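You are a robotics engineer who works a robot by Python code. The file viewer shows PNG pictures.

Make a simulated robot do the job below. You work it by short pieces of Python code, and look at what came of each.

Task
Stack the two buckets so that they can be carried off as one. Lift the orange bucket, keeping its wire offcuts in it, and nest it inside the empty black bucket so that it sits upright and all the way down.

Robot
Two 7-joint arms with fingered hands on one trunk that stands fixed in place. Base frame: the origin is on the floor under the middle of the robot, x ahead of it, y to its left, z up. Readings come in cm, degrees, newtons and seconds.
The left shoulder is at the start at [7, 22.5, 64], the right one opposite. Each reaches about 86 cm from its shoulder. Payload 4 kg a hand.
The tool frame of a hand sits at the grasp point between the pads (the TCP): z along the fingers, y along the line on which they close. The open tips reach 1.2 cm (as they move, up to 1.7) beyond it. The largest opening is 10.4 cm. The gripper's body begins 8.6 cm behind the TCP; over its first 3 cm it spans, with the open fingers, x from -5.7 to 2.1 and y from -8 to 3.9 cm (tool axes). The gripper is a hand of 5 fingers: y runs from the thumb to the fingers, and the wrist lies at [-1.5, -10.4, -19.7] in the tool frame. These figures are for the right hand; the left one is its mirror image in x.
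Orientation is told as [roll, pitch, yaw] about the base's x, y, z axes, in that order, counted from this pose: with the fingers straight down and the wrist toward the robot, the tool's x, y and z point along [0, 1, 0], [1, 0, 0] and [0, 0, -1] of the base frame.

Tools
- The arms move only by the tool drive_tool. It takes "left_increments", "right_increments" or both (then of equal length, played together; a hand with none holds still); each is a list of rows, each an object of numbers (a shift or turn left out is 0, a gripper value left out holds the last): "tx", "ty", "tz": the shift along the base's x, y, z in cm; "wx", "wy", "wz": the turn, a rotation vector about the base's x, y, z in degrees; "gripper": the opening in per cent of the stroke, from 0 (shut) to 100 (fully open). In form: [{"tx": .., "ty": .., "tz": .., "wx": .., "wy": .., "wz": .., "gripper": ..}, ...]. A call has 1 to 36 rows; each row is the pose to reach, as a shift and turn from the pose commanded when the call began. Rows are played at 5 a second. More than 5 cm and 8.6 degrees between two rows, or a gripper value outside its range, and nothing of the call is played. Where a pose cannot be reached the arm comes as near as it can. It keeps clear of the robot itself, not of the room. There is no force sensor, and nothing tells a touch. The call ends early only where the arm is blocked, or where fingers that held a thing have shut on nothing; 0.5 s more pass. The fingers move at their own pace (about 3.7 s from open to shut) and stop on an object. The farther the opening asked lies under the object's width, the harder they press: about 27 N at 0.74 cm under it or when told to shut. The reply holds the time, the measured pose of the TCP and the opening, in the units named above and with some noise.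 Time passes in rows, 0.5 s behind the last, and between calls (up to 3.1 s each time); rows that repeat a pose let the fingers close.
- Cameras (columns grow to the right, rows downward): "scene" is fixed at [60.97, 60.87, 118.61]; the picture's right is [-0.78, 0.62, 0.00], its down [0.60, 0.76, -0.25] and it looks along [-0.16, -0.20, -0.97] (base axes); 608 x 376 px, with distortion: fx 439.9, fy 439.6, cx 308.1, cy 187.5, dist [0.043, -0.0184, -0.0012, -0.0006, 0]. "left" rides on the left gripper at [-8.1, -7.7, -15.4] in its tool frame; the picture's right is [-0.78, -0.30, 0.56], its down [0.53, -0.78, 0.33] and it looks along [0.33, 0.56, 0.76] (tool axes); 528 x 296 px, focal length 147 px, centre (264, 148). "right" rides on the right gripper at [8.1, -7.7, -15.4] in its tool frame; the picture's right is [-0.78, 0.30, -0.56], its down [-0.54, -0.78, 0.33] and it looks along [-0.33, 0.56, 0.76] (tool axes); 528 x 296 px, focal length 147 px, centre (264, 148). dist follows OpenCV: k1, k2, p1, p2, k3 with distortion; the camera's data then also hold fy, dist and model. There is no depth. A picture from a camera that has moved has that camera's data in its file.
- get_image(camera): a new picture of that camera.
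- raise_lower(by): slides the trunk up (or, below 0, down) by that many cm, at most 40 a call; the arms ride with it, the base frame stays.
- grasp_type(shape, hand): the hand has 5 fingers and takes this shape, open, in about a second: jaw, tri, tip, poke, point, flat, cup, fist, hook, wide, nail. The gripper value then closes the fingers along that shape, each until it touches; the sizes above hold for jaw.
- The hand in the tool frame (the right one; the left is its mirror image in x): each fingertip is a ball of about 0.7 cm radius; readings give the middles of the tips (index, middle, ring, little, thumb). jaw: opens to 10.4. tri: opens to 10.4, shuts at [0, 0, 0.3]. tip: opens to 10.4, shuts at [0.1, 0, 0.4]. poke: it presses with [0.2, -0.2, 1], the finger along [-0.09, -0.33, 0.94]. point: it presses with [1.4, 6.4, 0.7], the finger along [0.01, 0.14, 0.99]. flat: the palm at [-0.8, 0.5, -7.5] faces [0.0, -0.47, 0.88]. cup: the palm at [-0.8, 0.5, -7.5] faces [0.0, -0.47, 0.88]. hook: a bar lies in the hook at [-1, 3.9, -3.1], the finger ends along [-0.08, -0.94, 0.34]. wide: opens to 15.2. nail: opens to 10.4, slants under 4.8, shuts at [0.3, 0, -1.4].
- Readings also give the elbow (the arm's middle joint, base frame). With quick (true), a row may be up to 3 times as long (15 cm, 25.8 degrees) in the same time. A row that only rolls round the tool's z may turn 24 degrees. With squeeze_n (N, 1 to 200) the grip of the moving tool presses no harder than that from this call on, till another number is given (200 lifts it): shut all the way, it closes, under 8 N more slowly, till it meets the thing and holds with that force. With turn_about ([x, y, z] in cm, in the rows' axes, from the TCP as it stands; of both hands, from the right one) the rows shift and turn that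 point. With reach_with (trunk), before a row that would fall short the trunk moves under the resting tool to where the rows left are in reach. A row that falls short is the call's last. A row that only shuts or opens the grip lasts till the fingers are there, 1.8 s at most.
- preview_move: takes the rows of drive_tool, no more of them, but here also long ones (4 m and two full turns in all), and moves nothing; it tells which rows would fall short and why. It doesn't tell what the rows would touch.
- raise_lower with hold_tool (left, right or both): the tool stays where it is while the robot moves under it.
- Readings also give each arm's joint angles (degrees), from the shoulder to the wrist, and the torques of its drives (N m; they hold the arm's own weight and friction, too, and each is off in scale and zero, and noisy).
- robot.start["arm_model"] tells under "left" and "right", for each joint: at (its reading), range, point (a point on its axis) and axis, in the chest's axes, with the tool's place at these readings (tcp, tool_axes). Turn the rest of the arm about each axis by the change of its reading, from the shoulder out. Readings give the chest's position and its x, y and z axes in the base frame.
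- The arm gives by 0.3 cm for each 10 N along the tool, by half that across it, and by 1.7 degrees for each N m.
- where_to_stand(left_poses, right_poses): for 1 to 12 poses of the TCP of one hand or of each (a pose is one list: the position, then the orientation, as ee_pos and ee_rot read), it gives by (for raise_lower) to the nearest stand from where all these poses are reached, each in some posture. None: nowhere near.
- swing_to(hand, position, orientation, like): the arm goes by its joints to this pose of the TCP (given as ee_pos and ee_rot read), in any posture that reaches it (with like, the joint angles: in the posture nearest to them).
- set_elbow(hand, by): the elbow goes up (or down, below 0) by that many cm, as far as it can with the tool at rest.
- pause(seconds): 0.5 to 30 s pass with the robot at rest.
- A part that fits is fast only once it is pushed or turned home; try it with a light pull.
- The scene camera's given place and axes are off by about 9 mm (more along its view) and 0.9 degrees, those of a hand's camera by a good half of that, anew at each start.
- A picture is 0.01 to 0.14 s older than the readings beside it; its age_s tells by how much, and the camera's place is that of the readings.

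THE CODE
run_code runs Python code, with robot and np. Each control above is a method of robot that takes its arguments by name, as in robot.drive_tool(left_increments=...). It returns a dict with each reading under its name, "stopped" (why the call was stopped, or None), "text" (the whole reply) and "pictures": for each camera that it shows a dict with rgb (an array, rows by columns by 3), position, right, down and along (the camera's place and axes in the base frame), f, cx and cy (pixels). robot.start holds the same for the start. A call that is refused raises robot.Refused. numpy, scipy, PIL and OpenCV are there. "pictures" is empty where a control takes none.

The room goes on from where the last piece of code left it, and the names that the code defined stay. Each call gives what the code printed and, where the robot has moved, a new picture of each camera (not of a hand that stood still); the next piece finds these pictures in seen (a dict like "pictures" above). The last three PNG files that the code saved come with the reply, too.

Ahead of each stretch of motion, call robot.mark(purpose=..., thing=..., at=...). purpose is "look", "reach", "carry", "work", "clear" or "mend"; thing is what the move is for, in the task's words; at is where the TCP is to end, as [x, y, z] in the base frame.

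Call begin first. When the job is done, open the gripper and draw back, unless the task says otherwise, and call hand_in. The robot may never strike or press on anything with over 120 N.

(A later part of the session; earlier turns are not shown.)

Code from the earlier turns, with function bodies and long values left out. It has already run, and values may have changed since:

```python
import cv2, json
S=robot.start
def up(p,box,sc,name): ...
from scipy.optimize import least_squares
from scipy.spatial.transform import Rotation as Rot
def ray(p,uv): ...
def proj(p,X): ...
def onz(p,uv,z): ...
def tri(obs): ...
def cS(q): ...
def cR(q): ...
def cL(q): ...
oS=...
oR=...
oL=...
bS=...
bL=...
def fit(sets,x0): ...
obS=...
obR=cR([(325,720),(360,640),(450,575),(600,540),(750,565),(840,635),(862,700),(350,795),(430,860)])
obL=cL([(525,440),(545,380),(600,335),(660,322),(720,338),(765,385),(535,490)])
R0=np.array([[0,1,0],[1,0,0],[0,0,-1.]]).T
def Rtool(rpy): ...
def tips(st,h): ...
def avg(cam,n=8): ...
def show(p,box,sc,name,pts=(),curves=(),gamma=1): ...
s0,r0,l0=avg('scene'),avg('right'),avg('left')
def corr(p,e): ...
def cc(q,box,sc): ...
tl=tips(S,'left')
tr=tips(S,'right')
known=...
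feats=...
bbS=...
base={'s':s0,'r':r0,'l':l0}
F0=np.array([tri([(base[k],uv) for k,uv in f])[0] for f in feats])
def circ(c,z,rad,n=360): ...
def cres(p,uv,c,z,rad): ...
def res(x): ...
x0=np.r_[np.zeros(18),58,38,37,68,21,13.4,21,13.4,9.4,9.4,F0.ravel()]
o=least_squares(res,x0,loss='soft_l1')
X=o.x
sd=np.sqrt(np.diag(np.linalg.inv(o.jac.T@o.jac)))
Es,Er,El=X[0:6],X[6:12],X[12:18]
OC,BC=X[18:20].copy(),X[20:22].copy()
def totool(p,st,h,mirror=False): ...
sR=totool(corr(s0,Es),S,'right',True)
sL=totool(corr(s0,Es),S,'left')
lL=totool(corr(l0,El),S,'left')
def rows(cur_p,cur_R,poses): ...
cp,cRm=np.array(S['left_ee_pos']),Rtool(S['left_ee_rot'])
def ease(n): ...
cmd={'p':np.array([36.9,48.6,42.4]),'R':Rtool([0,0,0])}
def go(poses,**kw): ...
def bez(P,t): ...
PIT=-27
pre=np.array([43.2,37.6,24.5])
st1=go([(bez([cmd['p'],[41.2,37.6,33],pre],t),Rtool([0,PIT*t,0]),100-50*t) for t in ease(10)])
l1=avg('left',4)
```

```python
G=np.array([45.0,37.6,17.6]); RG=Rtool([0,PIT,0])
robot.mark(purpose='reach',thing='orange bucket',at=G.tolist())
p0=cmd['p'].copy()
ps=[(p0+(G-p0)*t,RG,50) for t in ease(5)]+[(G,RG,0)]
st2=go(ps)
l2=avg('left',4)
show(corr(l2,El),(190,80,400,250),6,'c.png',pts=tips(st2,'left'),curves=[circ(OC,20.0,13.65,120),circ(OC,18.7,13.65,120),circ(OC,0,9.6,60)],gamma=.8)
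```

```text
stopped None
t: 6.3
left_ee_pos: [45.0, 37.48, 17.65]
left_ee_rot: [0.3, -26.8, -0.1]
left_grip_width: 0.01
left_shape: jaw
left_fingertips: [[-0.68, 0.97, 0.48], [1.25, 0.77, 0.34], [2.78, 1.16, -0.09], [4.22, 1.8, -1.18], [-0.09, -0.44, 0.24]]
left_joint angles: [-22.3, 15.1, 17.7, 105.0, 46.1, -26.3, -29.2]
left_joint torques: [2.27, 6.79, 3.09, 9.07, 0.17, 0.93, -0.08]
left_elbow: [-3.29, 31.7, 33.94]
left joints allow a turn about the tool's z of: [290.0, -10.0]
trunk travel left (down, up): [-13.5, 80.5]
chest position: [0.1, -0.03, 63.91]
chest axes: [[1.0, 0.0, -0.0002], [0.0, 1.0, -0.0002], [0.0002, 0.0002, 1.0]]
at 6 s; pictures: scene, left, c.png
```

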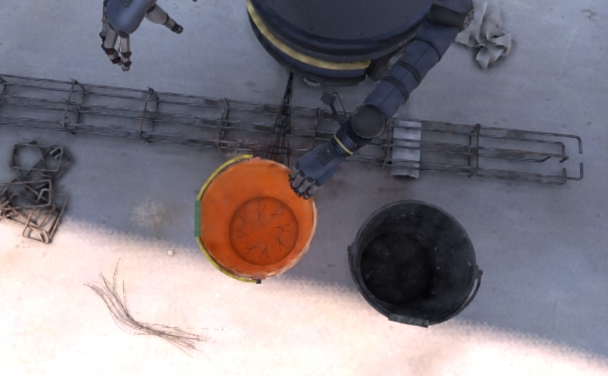

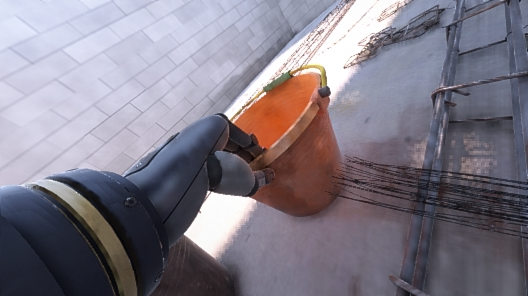

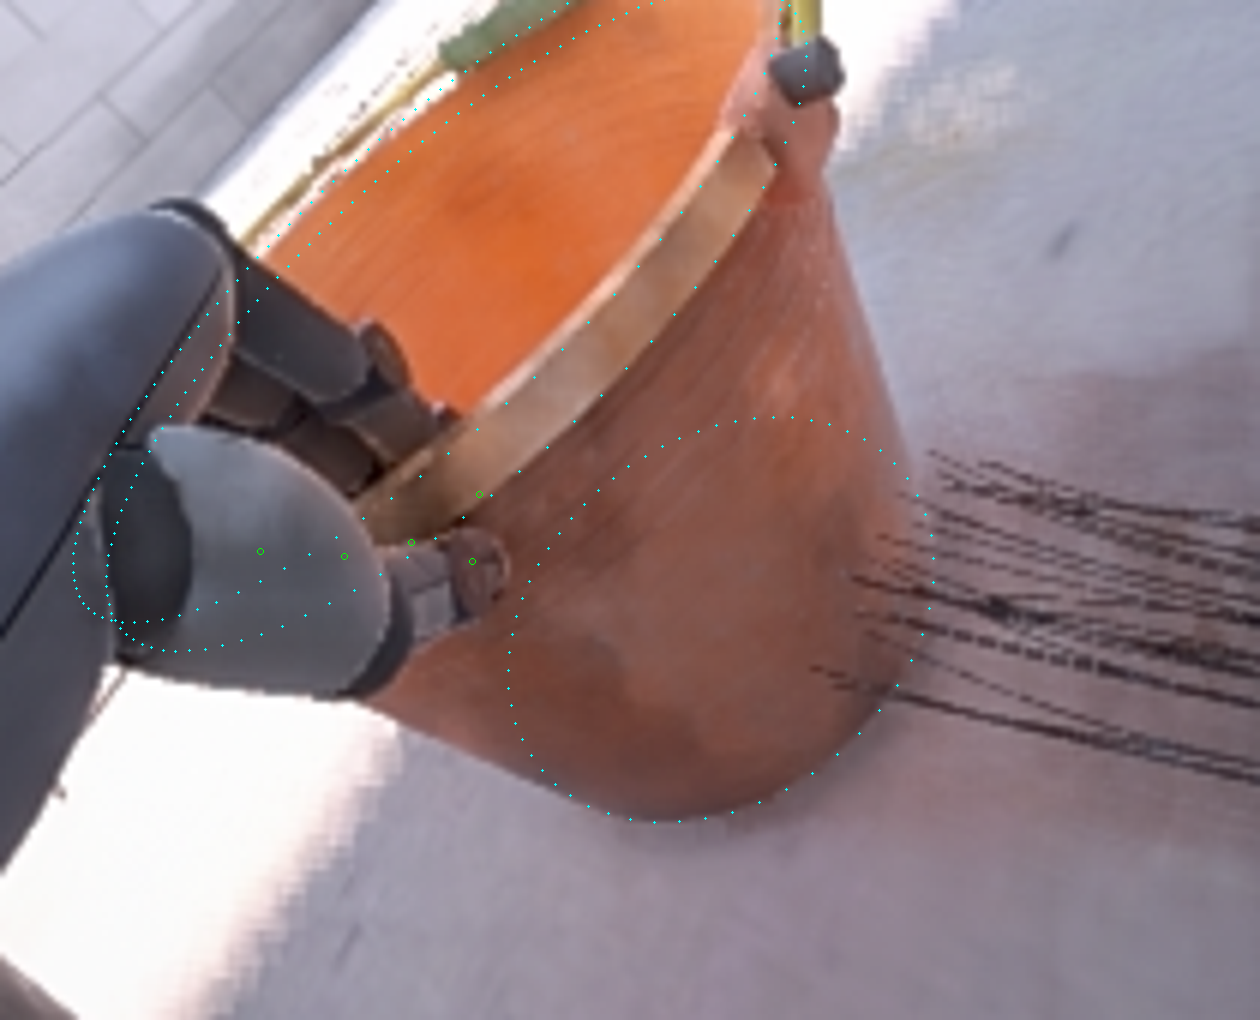

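```python
L1=G+[0,0,10]
robot.mark(purpose='carry',thing='orange bucket',at=L1.tolist())
st3=go([(G+(L1-G)*t,RG,None) for t in ease(7)])
l3,r3,s3=avg('left',4),avg('right',4),avg('scene',4)
cv=[circ(OC,30.0,13.65,120),circ(OC,10,9.6,60)]
show(corr(l3,El),(190,50,400,250),5,'c.png',pts=tips(st3,'left'),curves=cv,gamma=.8)
show(corr(r3,Er),(0,20,220,240),5,'b.png',curves=cv,gamma=.8)
show(corr(s3,Es),(170,120,500,340),4,'a.png',curves=cv,gamma=.8)
```

```text
stopped None
t: 8.2
left_ee_pos: [45.02, 37.62, 27.61]
left_ee_rot: [0.0, -26.9, 0.1]
left_grip_width: 0.01
left_shape: jaw
left_fingertips: [[-0.46, 1.03, 0.46], [1.06, 0.49, 0.29], [2.64, 0.82, -0.13], [4.22, 1.47, -1.3], [-0.35, -0.3, 0.23]]
left_joint angles: [-20.7, 14.2, 25.0, 121.5, 39.0, -44.4, -18.3]
left_joint torques: [4.49, 7.05, 3.15, 11.66, 0.26, 1.92, -0.12]
left_elbow: [-2.65, 31.33, 33.58]
left joints allow a turn about the tool's z of: [230.0, -30.0]
trunk travel left (down, up): [-13.5, 80.5]
chest position: [0.12, -0.02, 63.88]
chest axes: [[1.0, 0.0, -0.0005], [0.0, 1.0, -0.0004], [0.0005, 0.0004, 1.0]]
at 8 s; pictures: scene, left, c.png, b.png, a.png
```

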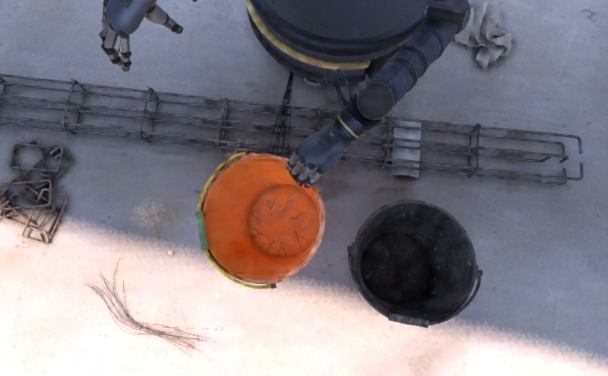

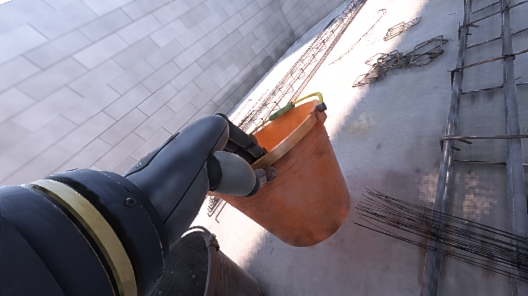

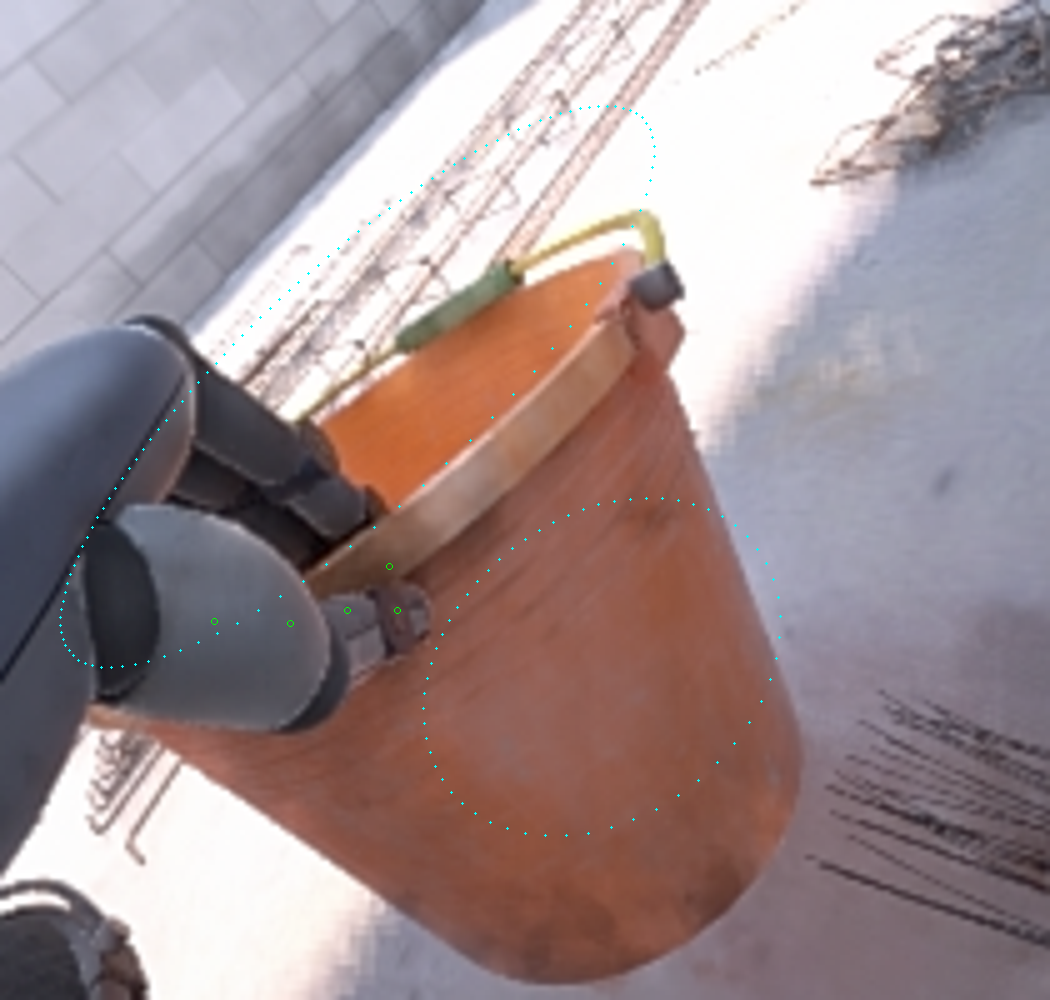

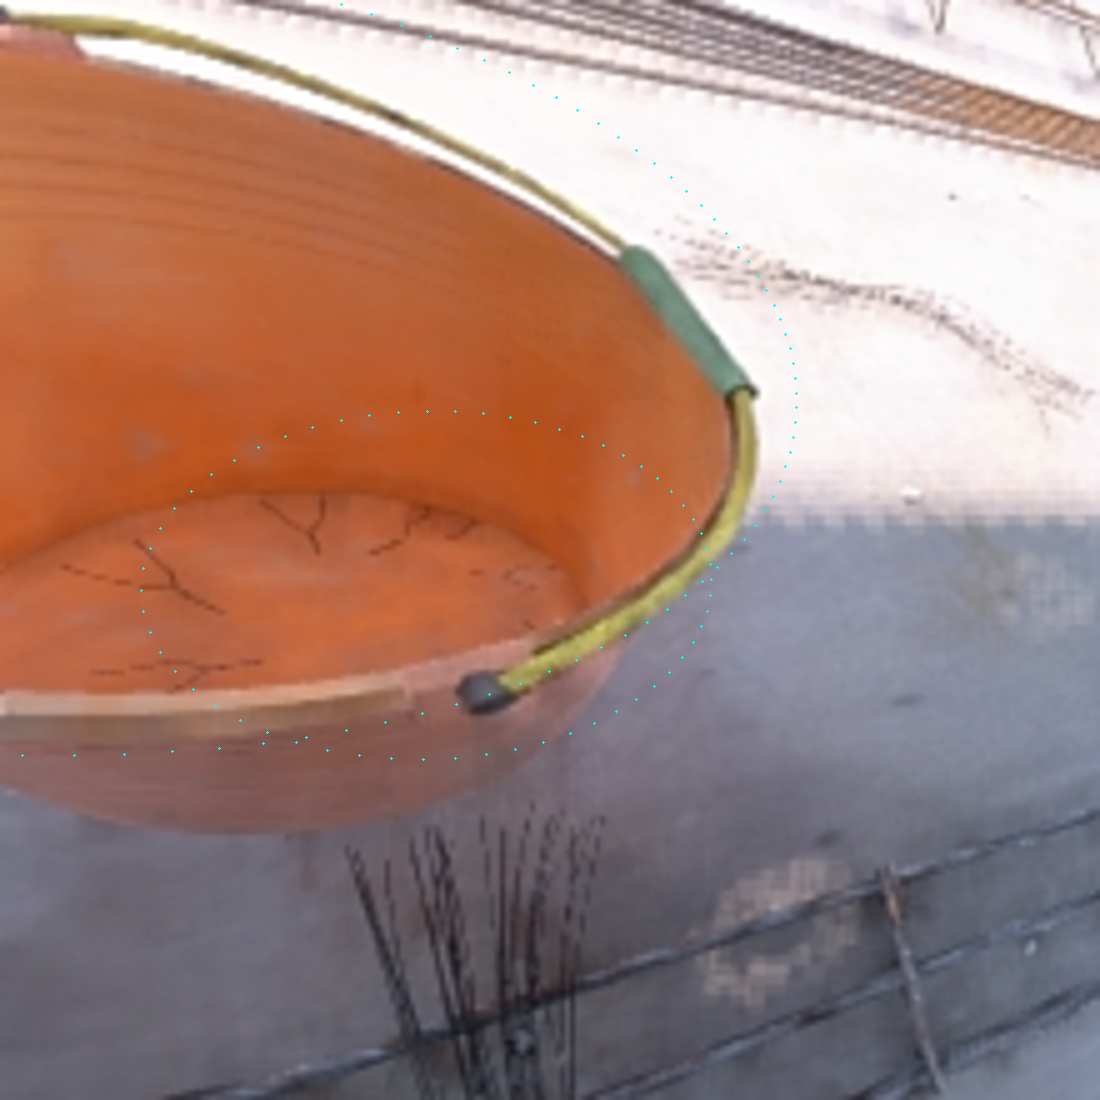

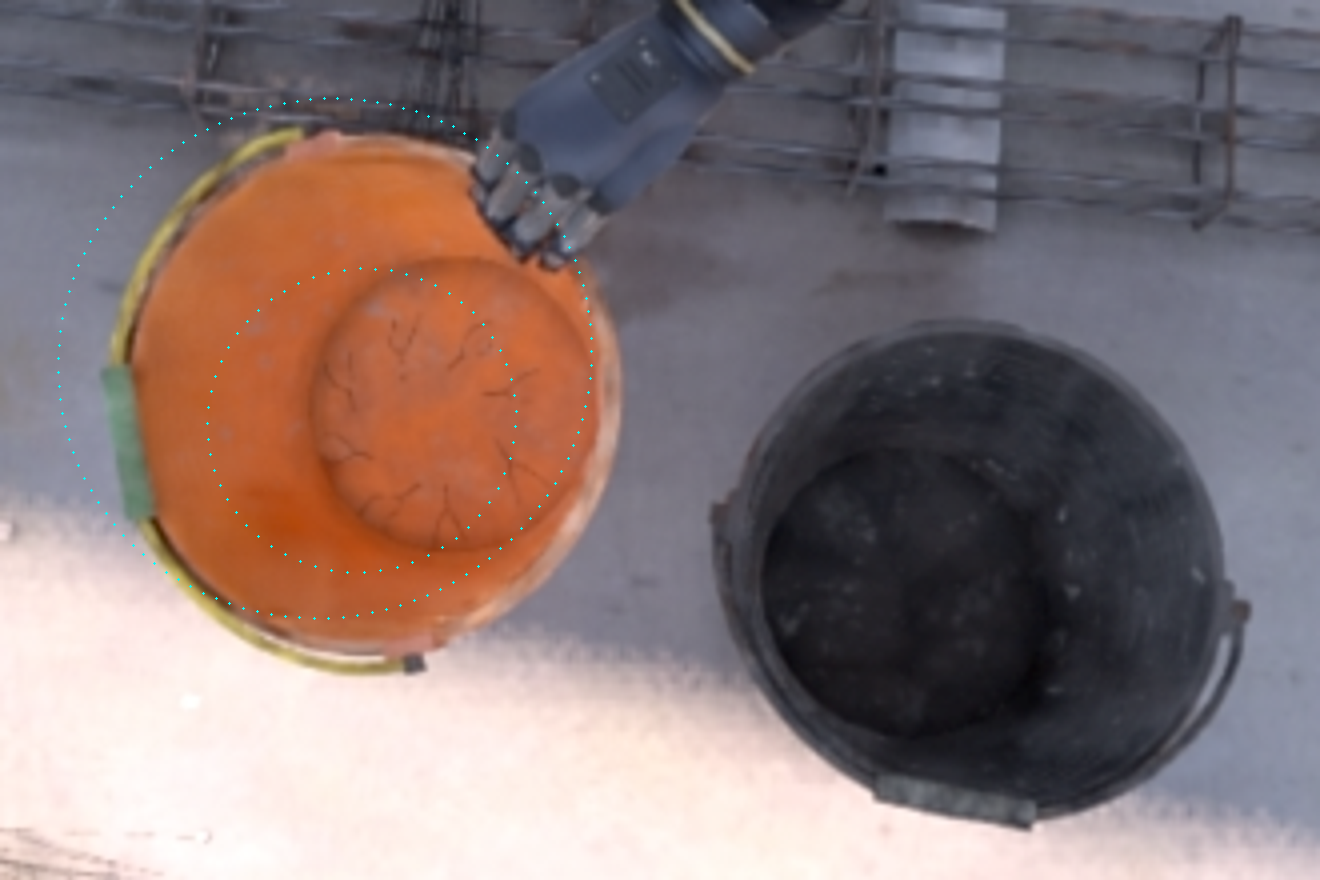

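```python
Fo=X[28:].reshape(-1,3)[:5]-[*OC,0]   # far pivot, near pivot, near lug, grip far, grip near (bucket frame)
def cdist(p,uv,C):
    Q=proj(p,C); uv=np.atleast_2d(uv)
    i=np.linalg.norm(Q[None]-uv[:,None],axis=2).argmin(1)
    t=Q[(i+1)%len(Q)]-Q[i-1]; t/=np.linalg.norm(t,axis=1,keepdims=True); e=uv-Q[i]
    return e[:,0]*t[:,1]-e[:,1]*t[:,0]
RIM=circ([0,0],20.0,13.65,1440); LIP=circ([0,0],18.7,13.65,1440); BIN=circ([0,0],.5,9.37,1440); BOUT=circ([0,0],0,9.6,1440)
def fitpose(pts,crv,x0):
    def T(x,Q): return Rot.from_rotvec(np.radians(x[3:])).apply(Q)+x[:3]
    def res(x):
        return np.concatenate([(proj(p,T(x,Fo[i]))[0]-uv) for p,i,uv in pts]+[cdist(p,uv,T(x,C)) for p,uv,C in crv])
    o=least_squares(res,x0,loss='soft_l1'); R=Rot.from_rotvec(np.radians(o.x[3:]))
    print('bottom',o.x[:3].round(2),'rpy',R.as_euler('xyz',degrees=True).round(1),'tilt',np.degrees(np.arccos(R.as_matrix()[2,2])).round(1),'rim c',T(o.x,[0,0,20.]).round(2),'rms',o.fun.std().round(2))
    return o.x[:3],R.as_matrix()
cs,cr,cl=corr(s3,Es),corr(r3,Er),corr(l3,El)
fs=lambda q:cc(q,(170,120),4); fr=lambda q:cc(q,(0,20),5); fl=lambda q:cc(q,(190,50),5)
pts=[(cs,0,fs((414,662))),(cs,3,fs((140,517))),(cs,4,fs((117,367))),(cr,1,fr((484,693))),(cr,3,fr((632,254))),(cr,4,fr((742,392))),(cl,1,fl((657,286))),(cl,3,fl((402,340))),(cl,4,fl((512,273)))]
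crv=[(cs,fs([(400,135),(607,315),(622,390),(612,480),(575,550),(520,605),(470,633)]),RIM),
     (cs,fs([(460,256),(370,283),(322,345),(310,410),(335,485),(400,538),(460,549),(560,305)]),BIN),
     (cr,fr([(10,558),(150,508),(320,490),(470,518),(570,578)]),BIN),
     (cr,fr([(150,828),(270,833),(400,812)]),BOUT),
     (cl,fl([(570,984),(680,950),(770,860),(802,770)]),BOUT),
     (cl,fl([(420,563),(520,480),(600,402)]),LIP)]
bp,bR=fitpose(pts,crv,[53,40,8,0,14,10])
Rt=Rtool(st3['left_ee_rot']); pt=np.array(st3['left_ee_pos'])
relR=Rt.T@bR; relp=Rt.T@(bp-pt)
def cvs(bp,bR): return [C[::12]@bR.T+bp for C in(RIM,BOUT)]
show(cl,(190,50,400,250),5,'c.png',curves=cvs(bp,bR),gamma=.8)
show(cs,(170,120,500,340),4,'a.png',curves=cvs(bp,bR),gamma=.8)
def handfor(p,yaw):
    R=Rot.from_euler('z',yaw,degrees=True).as_matrix()@relR.T
    return np.array(p)-R@relp,R
def rpy(R): return Rot.from_matrix(R@R0.T).as_euler('xyz',degrees=True).round(1)
p,R=handfor([*BC,25],45); print(p,rpy(R))
tb=(tips(st3,'left')-bp)@bR; print('tips in bucket: r,z',np.c_[np.linalg.norm(tb[:,:2],axis=1),tb[:,2]].round(2))
```

```text
bottom [52.37 41.11  7.05] rpy [ 3.  13.9  8.7] tilt 14.2 rim c [57.27 40.78 26.44] rms 0.91
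[28.13205823 58.44645029 43.19383045] [ -1.3 -41.1  37.4]
tips in bucket: r,z [[11.66 18.53]
 [11.8  18.28]
 [11.64 18.79]
 [11.96 20.07]
 [12.74 17.83]]
at 8 s; pictures: c.png, a.png
```

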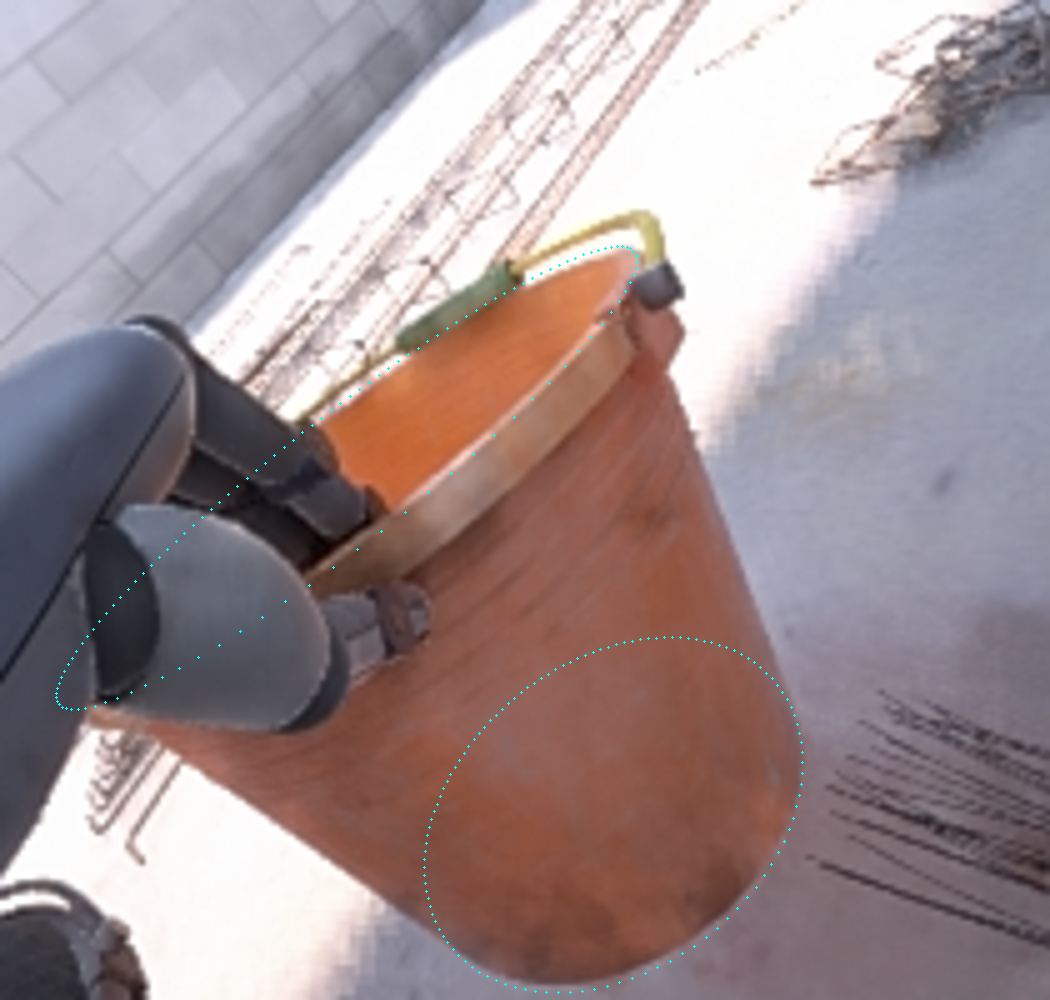

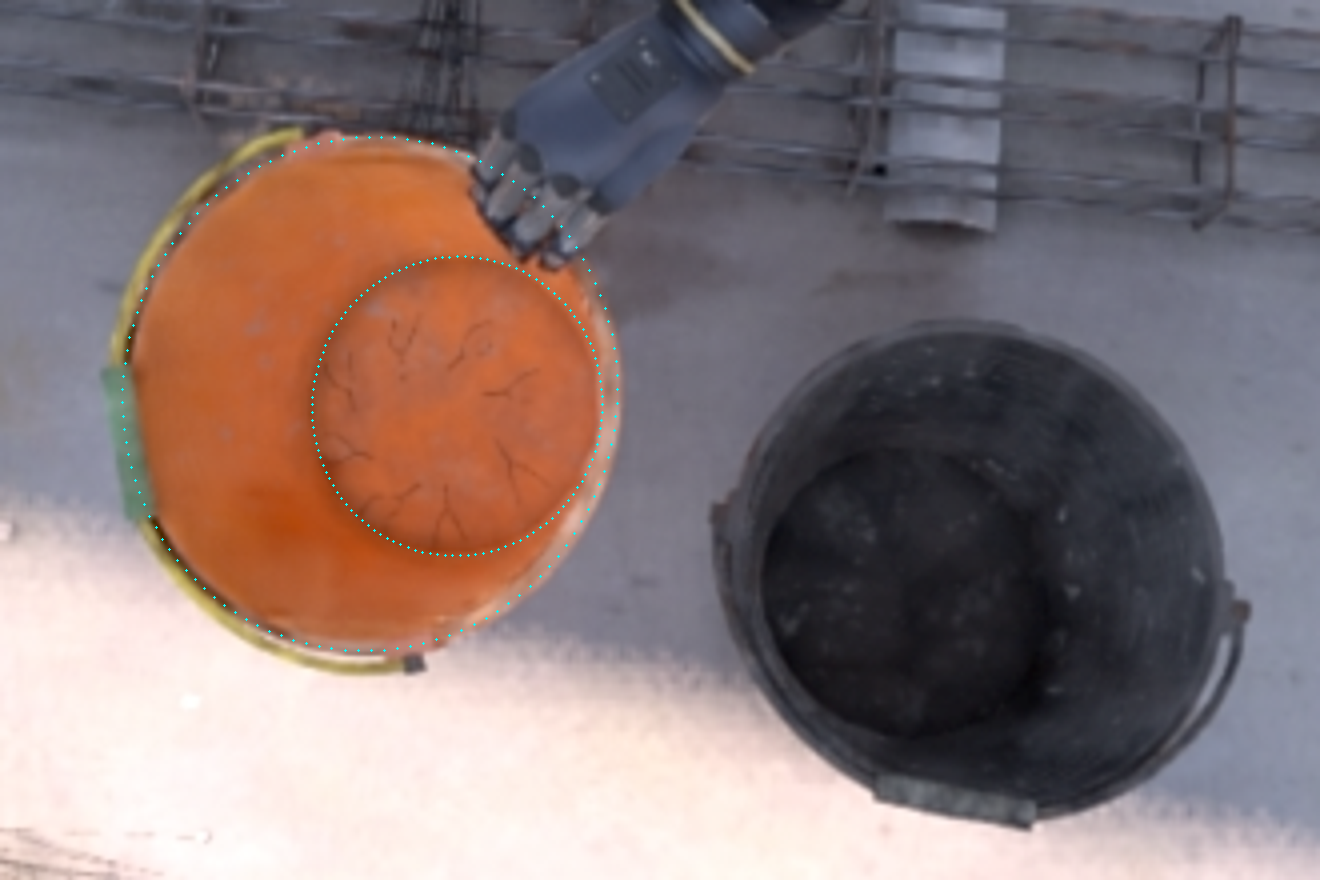

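```python
g=robot.get_image(camera='left'); print(g['text'][:600])
l3b=avg('left',4)
a=cv2.cvtColor(l3['rgb'],cv2.COLOR_RGB2GRAY); b=cv2.cvtColor(l3b['rgb'],cv2.COLOR_RGB2GRAY)
q=np.float32([fl((657,286)),fl((402,340)),fl((512,273))]).reshape(-1,1,2)
q2,_,_=cv2.calcOpticalFlowPyrLK(a,b,q,None,winSize=(11,11),maxLevel=1); print((q2-q).reshape(-1,2).round(2))
Rz=lambda a:Rot.from_euler('z',a,degrees=True).as_matrix()
def bucket(p,R): return p+R@relp,R@relR
RE=Rz(37)@RG
pE=np.array([*BC,26.5])-RE@relp
print(pE,rpy(RE))
p0=cmd['p'].copy()
ctrl=[p0,p0+[0,0,20],p0+[-1,1,25],pE+[5,-7,2.5],pE]
tt=np.linspace(0,1,400); B=np.array([bez(ctrl,t) for t in tt]); sl=np.r_[0,np.cumsum(np.linalg.norm(np.diff(B,axis=0),axis=1))]
carry=[]
body=np.vstack([circ([0,0],z,9.6+3.45*z/20,72) for z in np.arange(0,20.1,1)]+[circ([0,0],20,15.3,72)])
blk=np.vstack([circ(BC,21,15.3,120),circ(BC,22,13,120),circ(BC,18,14.3,120)])
from scipy.spatial import cKDTree
kd=cKDTree(blk)
for e in ease(20):
    p=bez(ctrl,np.interp(e*sl[-1],sl,tt)); f=np.linalg.norm((p-p0)[:2])/np.linalg.norm((pE-p0)[:2])
    R=Rz(37*f)@RG; carry.append((p,R,None)); b_,R_=bucket(p,R); W=body@R_.T+b_
    print(p.round(1),round(37*f,1),'low',W[:,2].min().round(1),'gap',kd.query(W)[0].min().round(1))
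print(robot.preview_move(left_increments=rows(cmd['p'],cmd['R'],carry))['text'])
```

```text
taken
[[ 0.02 -0.01]
 [-0.02 -0.  ]
 [ 0.   -0.03]]
[32.19018651 61.02325993 47.0505767 ] [  0. -27.  37.]
[45.  37.6 27.9] 0.0 low 5.0 gap 6.7
[45.  37.6 28.7] 0.0 low 5.8 gap 6.7
[45.  37.6 30. ] 0.0 low 7.1 gap 6.7
[45.  37.6 31.8] 0.0 low 8.9 gap 6.7
[44.9 37.7 34. ] 0.1 low 11.1 gap 6.7
[44.9 37.8 36.6] 0.4 low 13.8 gap 6.5
[44.7 38.1 39.6] 0.8 low 16.7 gap 6.2
[44.3 38.7 42.7] 1.8 low 19.8 gap 5.8
[43.7 40.  45.7] 3.8 low 22.8 gap 6.3
[42.5 42.2 48. ] 7.3 low 25.1 gap 6.9
[41.1 45.1 49.2] 11.7 low 26.3 gap 6.5
[39.6 48.1 49.5] 16.3 low 26.6 gap 5.8
[38.1 50.9 49.4] 20.7 low 26.5 gap 5.0
[36.7 53.5 49. ] 24.8 low 26.1 gap 4.3
[35.5 55.7 48.6] 28.4 low 25.7 gap 3.7
[34.4 57.6 48.1] 31.4 low 25.2 gap 3.4
[33.5 59.1 47.7] 33.8 low 24.8 gap 3.5
[32.8 60.2 47.3] 35.6 low 24.5 gap 4.0
[32.3 60.8 47.1] 36.6 low 24.2 gap 4.2
[32.2 61.  47.1] 37.0 low 24.2 gap 4.3
every row is in reach
left fingertips at the last pose, as now bent (base frame): [[33.4, 61.3, 47.2], [32.0, 62.3, 47.1], [31.2, 63.6, 47.6], [30.3, 64.9, 48.8], [32.3, 60.6, 46.8]]
at 8 s; pictures: scene
```

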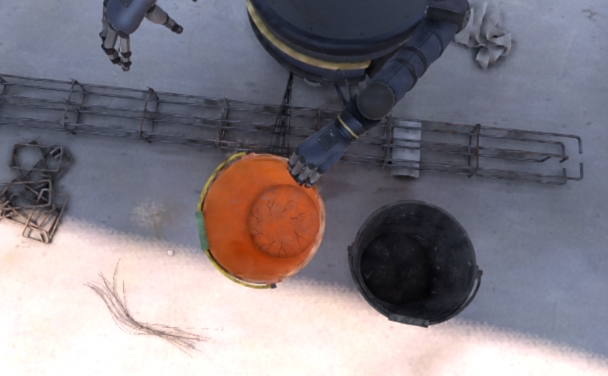

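```python
carry=[]
for e in ease(24):
    p=bez(ctrl,np.interp(e*sl[-1],sl,tt)); f=np.linalg.norm((p-p0)[:2])/np.linalg.norm((pE-p0)[:2])
    carry.append((p,Rz(37*f)@RG,None))
robot.mark(purpose='carry',thing='orange bucket',at=pE.round(1).tolist())
st4=go(carry)
l4,s4=avg('left',4),avg('scene',4)
cs,cl=corr(s4,Es),corr(l4,El)
b_,R_=bucket(np.array(st4['left_ee_pos']),Rtool(st4['left_ee_rot']))
show(cl,(190,50,420,296),5,'c.png',curves=cvs(b_,R_)+[circ(BC,20,13.7,90)],gamma=.8)
show(cs,(320,150,540,376),5,'a.png',curves=cvs(b_,R_)+[circ(BC,20,13.7,90)],gamma=.8)
```

```text
stopped None
t: 14.0
left_ee_pos: [32.24, 60.99, 47.2]
left_ee_rot: [0.0, -26.8, 36.9]
left_grip_width: 0.0
left_shape: jaw
left_fingertips: [[-0.6, 0.85, 0.44], [0.97, 0.51, 0.42], [2.65, 0.74, -0.1], [4.22, 1.38, -1.21], [-0.16, -0.37, 0.19]]
left_joint angles: [-12.3, 26.9, 67.3, 130.4, 37.0, -80.4, 1.2]
left_joint torques: [3.01, 15.06, 4.04, 7.62, -0.07, 1.91, -0.1]
left_elbow: [1.51, 38.89, 35.64]
left joints allow a turn about the tool's z of: [190.0, -260.0]
trunk travel left (down, up): [-13.5, 80.5]
chest position: [0.11, 0.0, 63.89]
chest axes: [[1.0, 0.0, -0.0003], [0.0, 1.0, -0.0006], [0.0003, 0.0006, 1.0]]
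at 14 s; pictures: scene, left, c.png, a.png
```

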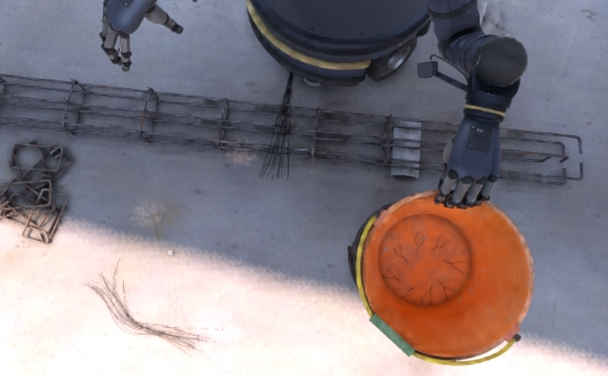

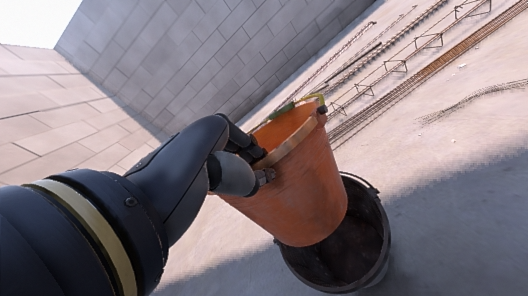

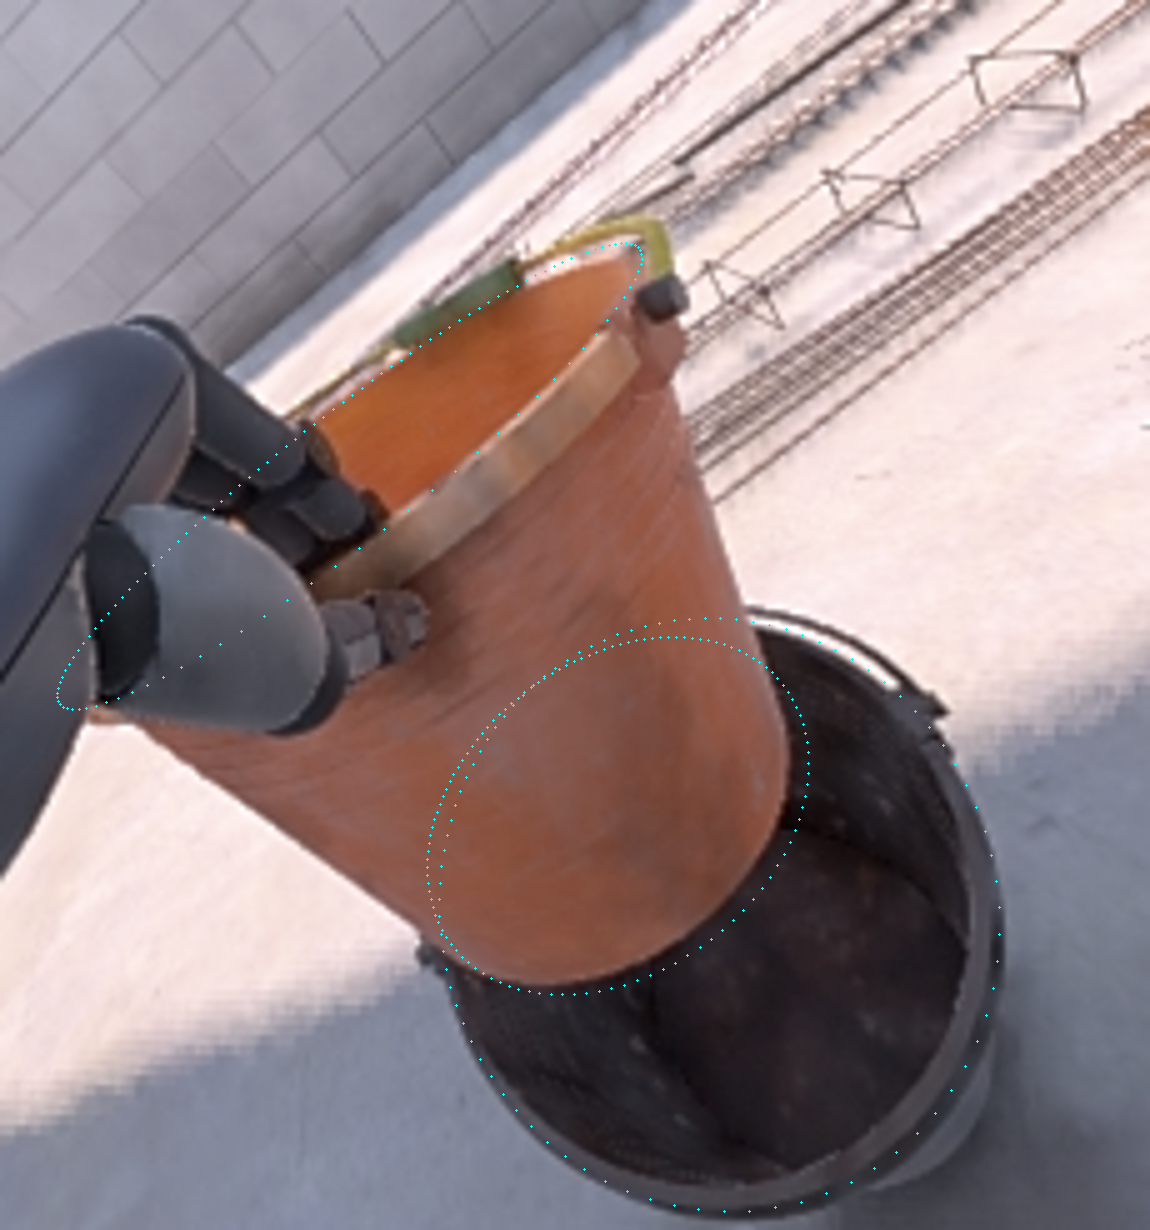

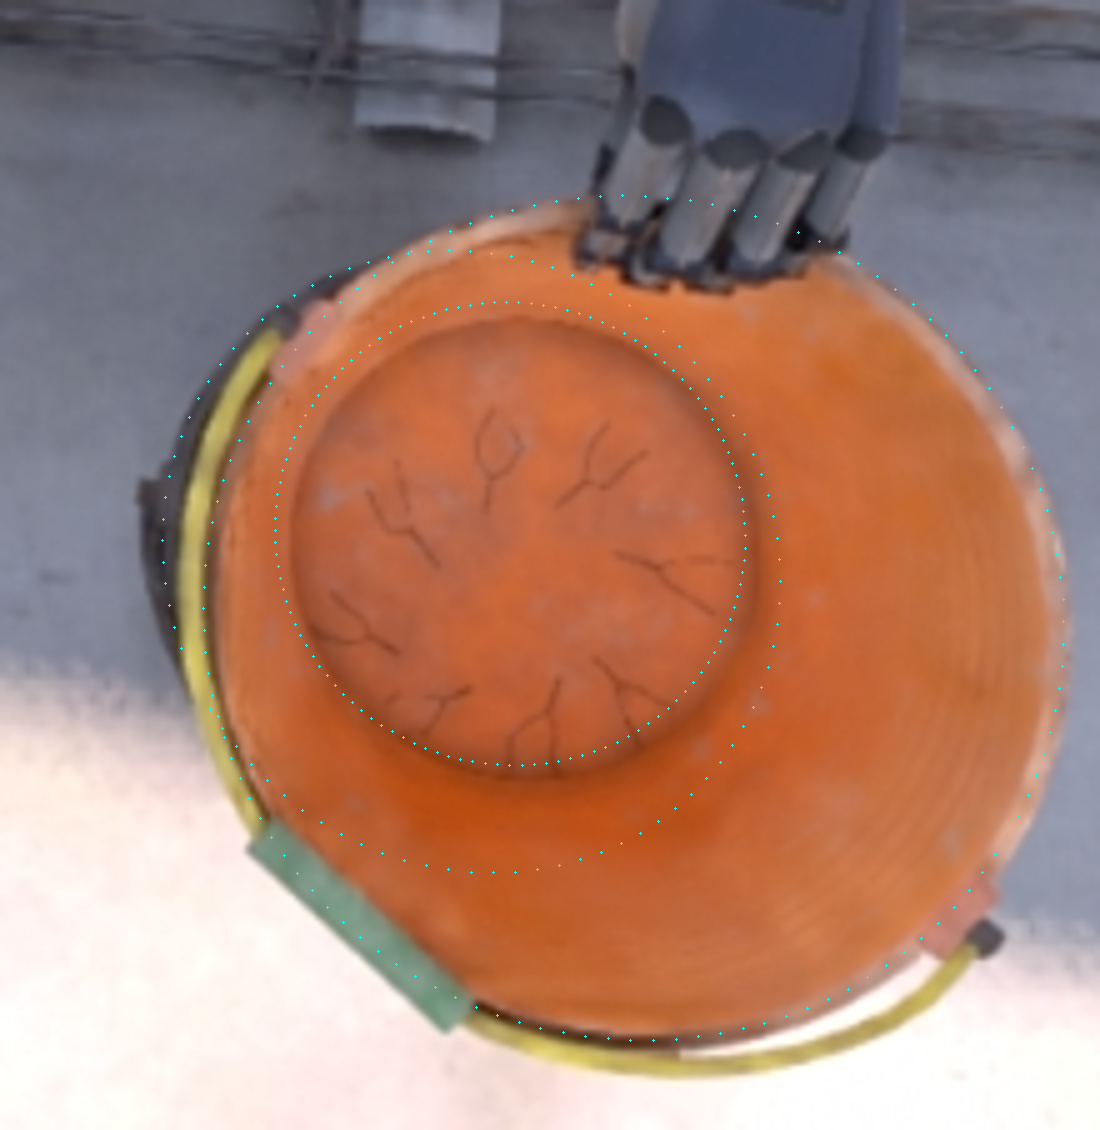

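```python
fs=lambda q:cc(q,(320,150),5)
pts=[(cs,0,fs((986,938))),(cs,1,fs((283,322))),(cs,3,fs((461,1017))),(cs,4,fs((261,834))),(cl,1,fl((662,297))),(cl,3,fl((397,337))),(cl,4,fl((515,271)))]
crv=[(cs,fs([(560,201),(450,229),(370,272),(870,268),(960,355),(1035,465),(1072,620),(1058,740),(1020,840),(850,1003),(750,1040)]),RIM),
     (cs,fs([(520,316),(400,352),(318,440),(291,540),(315,650),(400,745),(530,778),(660,738),(738,645),(760,540),(720,420),(630,342)]),BIN),
     (cl,fl([(545,984),(660,952),(750,870),(789,770)]),BOUT),
     (cl,fl([(420,572),(520,494),(600,414)]),LIP)]
bp,bR=fitpose(pts,crv,np.r_[b_,np.degrees(Rot.from_matrix(R_).as_rotvec())])
Rt=Rtool(st4['left_ee_rot']); pt=np.array(st4['left_ee_pos'])
relR=Rt.T@bR; relp=Rt.T@(bp-pt)
tb=(tips(st4,'left')-bp)@bR; print('tips in bucket: r,z',np.c_[np.linalg.norm(tb[:,:2],axis=1),tb[:,2]].round(2))
# black inner rim edge from the hand camera
Q=onz(cl,fl([(968,930),(955,1030),(900,1110),(820,1168),(720,1187),(620,1165),(530,1100),(470,1020),(950,820),(905,725),(830,655),(770,630)]),20.1)[:,:2]
o=least_squares(lambda x:np.linalg.norm(Q-x[:2],axis=1)-x[2],[*BC,12.8]); print('black',o.x.round(2),o.fun.std().round(2), 'pivots',onz(cl,fl([(936,706),(426,955)]),20.3).round(1))
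for z in(8,4,2):
    p,R=handfor([*BC,z],45); print(z,p.round(2),rpy(R))
```

```text
bottom [35.96 68.91 26.79] rpy [ 4.8 12.8 45.2] tilt 13.7 rim c [40.26 70.87 46.22] rms 0.64
tips in bucket: r,z [[11.92 18.5 ]
 [11.79 18.22]
 [11.75 18.68]
 [12.02 19.86]
 [12.85 17.89]]
black [36.12 68.5  13.19] 0.15 pivots [[45.4 57.2 20.3]
 [26.2 79.2 20.3]]
8 [28.13 58.35 26.26] [ -3.8 -40.1  39.3]
4 [28.13 58.35 22.26] [ -3.8 -40.1  39.3]
2 [28.13 58.35 20.26] [ -3.8 -40.1  39.3]
at 14 s; pictures: none, as the robot has not moved
```

```python
BC=np.array([36.0,68.3])
from scipy.spatial.transform import Slerp
pF,RF=handfor([*BC,7.5],45)
sl_=Slerp([0,1],Rot.from_matrix([cmd['R'],RF]))
b0,_=bucket(cmd['p'],cmd['R'])
wall=np.vstack([circ([0,0],z,9.6+3.5*z/20,72) for z in np.arange(0,20.1,.5)])
sm=lambda t:(lambda u:u*u*(3-2*u))(np.clip(t,0,1))
desc=[]
for e in ease(16):
    z=b0[2]+(7.5-b0[2])*e
    R=sl_(sm((26.5-z)/(26.5-9))).as_matrix()
    xy=b0[:2]+(BC-b0[:2])*sm(e*3)
    p=np.r_[xy,z]-R@relp; desc.append((p,R,None))
    b_,R_=bucket(p,R); W=wall@R_.T+b_; W=W[W[:,2]<21.8]
    gap=(np.minimum(9.4+3.45*W[:,2]/20,np.where(W[:,2]>20.2,12.4,99))-np.linalg.norm(W[:,:2]-BC,axis=1)).min() if len(W) else 9
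    print(p.round(1),rpy(R),round(gap,1)); assert gap>0
pv=robot.preview_move(left_increments=rows(cmd['p'],cmd['R'],desc))['text']; print(pv); assert 'every row is in reach' in pv
robot.mark(purpose='carry',thing='orange bucket',at=pF.round(1).tolist())
st5=go(desc)
l5,s5=avg('left',4),avg('scene',4)
cs,cl=corr(s5,Es),corr(l5,El)
b_,R_=bucket(np.array(st5['left_ee_pos']),Rtool(st5['left_ee_rot']))
show(cl,(190,50,420,296),5,'c.png',curves=cvs(b_,R_)+[circ(BC,20,13.7,90)],gamma=.7)
show(cs,(320,150,540,376),5,'a.png',curves=cvs(b_,R_)+[circ(BC,20,13.7,90)],gamma=.8)
```

```text
[32.2 61.  46.9] [ -0. -27.  37.] 9
[32.2 61.  46.3] [ -0. -27.  37.] 9
[32.1 60.9 45.4] [ -0.1 -27.3  37. ] 9
[31.9 60.6 44.1] [ -0.2 -27.8  37.1] 2.8
[31.6 60.2 42.6] [ -0.5 -28.8  37.2] 2.4
[31.2 59.8 40.7] [ -0.9 -30.3  37.5] 2.1
[30.5 59.5 38.6] [ -1.4 -32.2  37.8] 1.6
[29.9 59.2 36.4] [ -2.  -34.3  38.1] 1.3
[29.3 58.9 34.2] [ -2.6 -36.3  38.5] 1.1
[28.7 58.7 32.1] [ -3.1 -38.   38.9] 1.0
[28.4 58.5 30.2] [ -3.5 -39.2  39.1] 0.9
[28.2 58.4 28.6] [ -3.7 -39.9  39.3] 0.7
[28.1 58.4 27.4] [ -3.8 -40.1  39.3] 0.6
[28.1 58.4 26.5] [ -3.8 -40.1  39.3] 0.4
[28.1 58.4 25.9] [ -3.8 -40.1  39.3] 0.3
[28.1 58.4 25.8] [ -3.8 -40.1  39.3] 0.3
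every row is in reach
left fingertips at the last pose, as now bent (base frame): [[29.2, 58.6, 26.1], [28.0, 59.6, 25.8], [26.9, 60.9, 26.3], [25.8, 62.0, 27.4], [28.1, 58.1, 25.4]]
stopped None
t: 18.0
left_ee_pos: [28.15, 58.29, 25.74]
left_ee_rot: [-4.1, -39.9, 39.4]
left_grip_width: 0.0
left_shape: jaw
left_fingertips: [[-0.58, 0.95, 0.4], [1.03, 0.44, 0.35], [2.72, 0.68, -0.09], [4.3, 1.26, -1.35], [-0.21, -0.47, 0.24]]
left_joint angles: [-34.6, 1.3, 51.1, 112.1, 63.2, -15.6, -34.1]
left_joint torques: [-2.19, 7.79, 4.8, 11.45, 0.21, 1.6, -0.16]
left_elbow: [-10.81, 24.46, 36.05]
left joints allow a turn about the tool's z of: [30.0, -10.0]
trunk travel left (down, up): [-13.5, 80.5]
chest position: [0.11, -0.01, 63.91]
chest axes: [[1.0, 0.0, -0.0003], [0.0, 1.0, -0.0006], [0.0003, 0.0006, 1.0]]
at 18 s; pictures: scene, left, c.png, a.png
```

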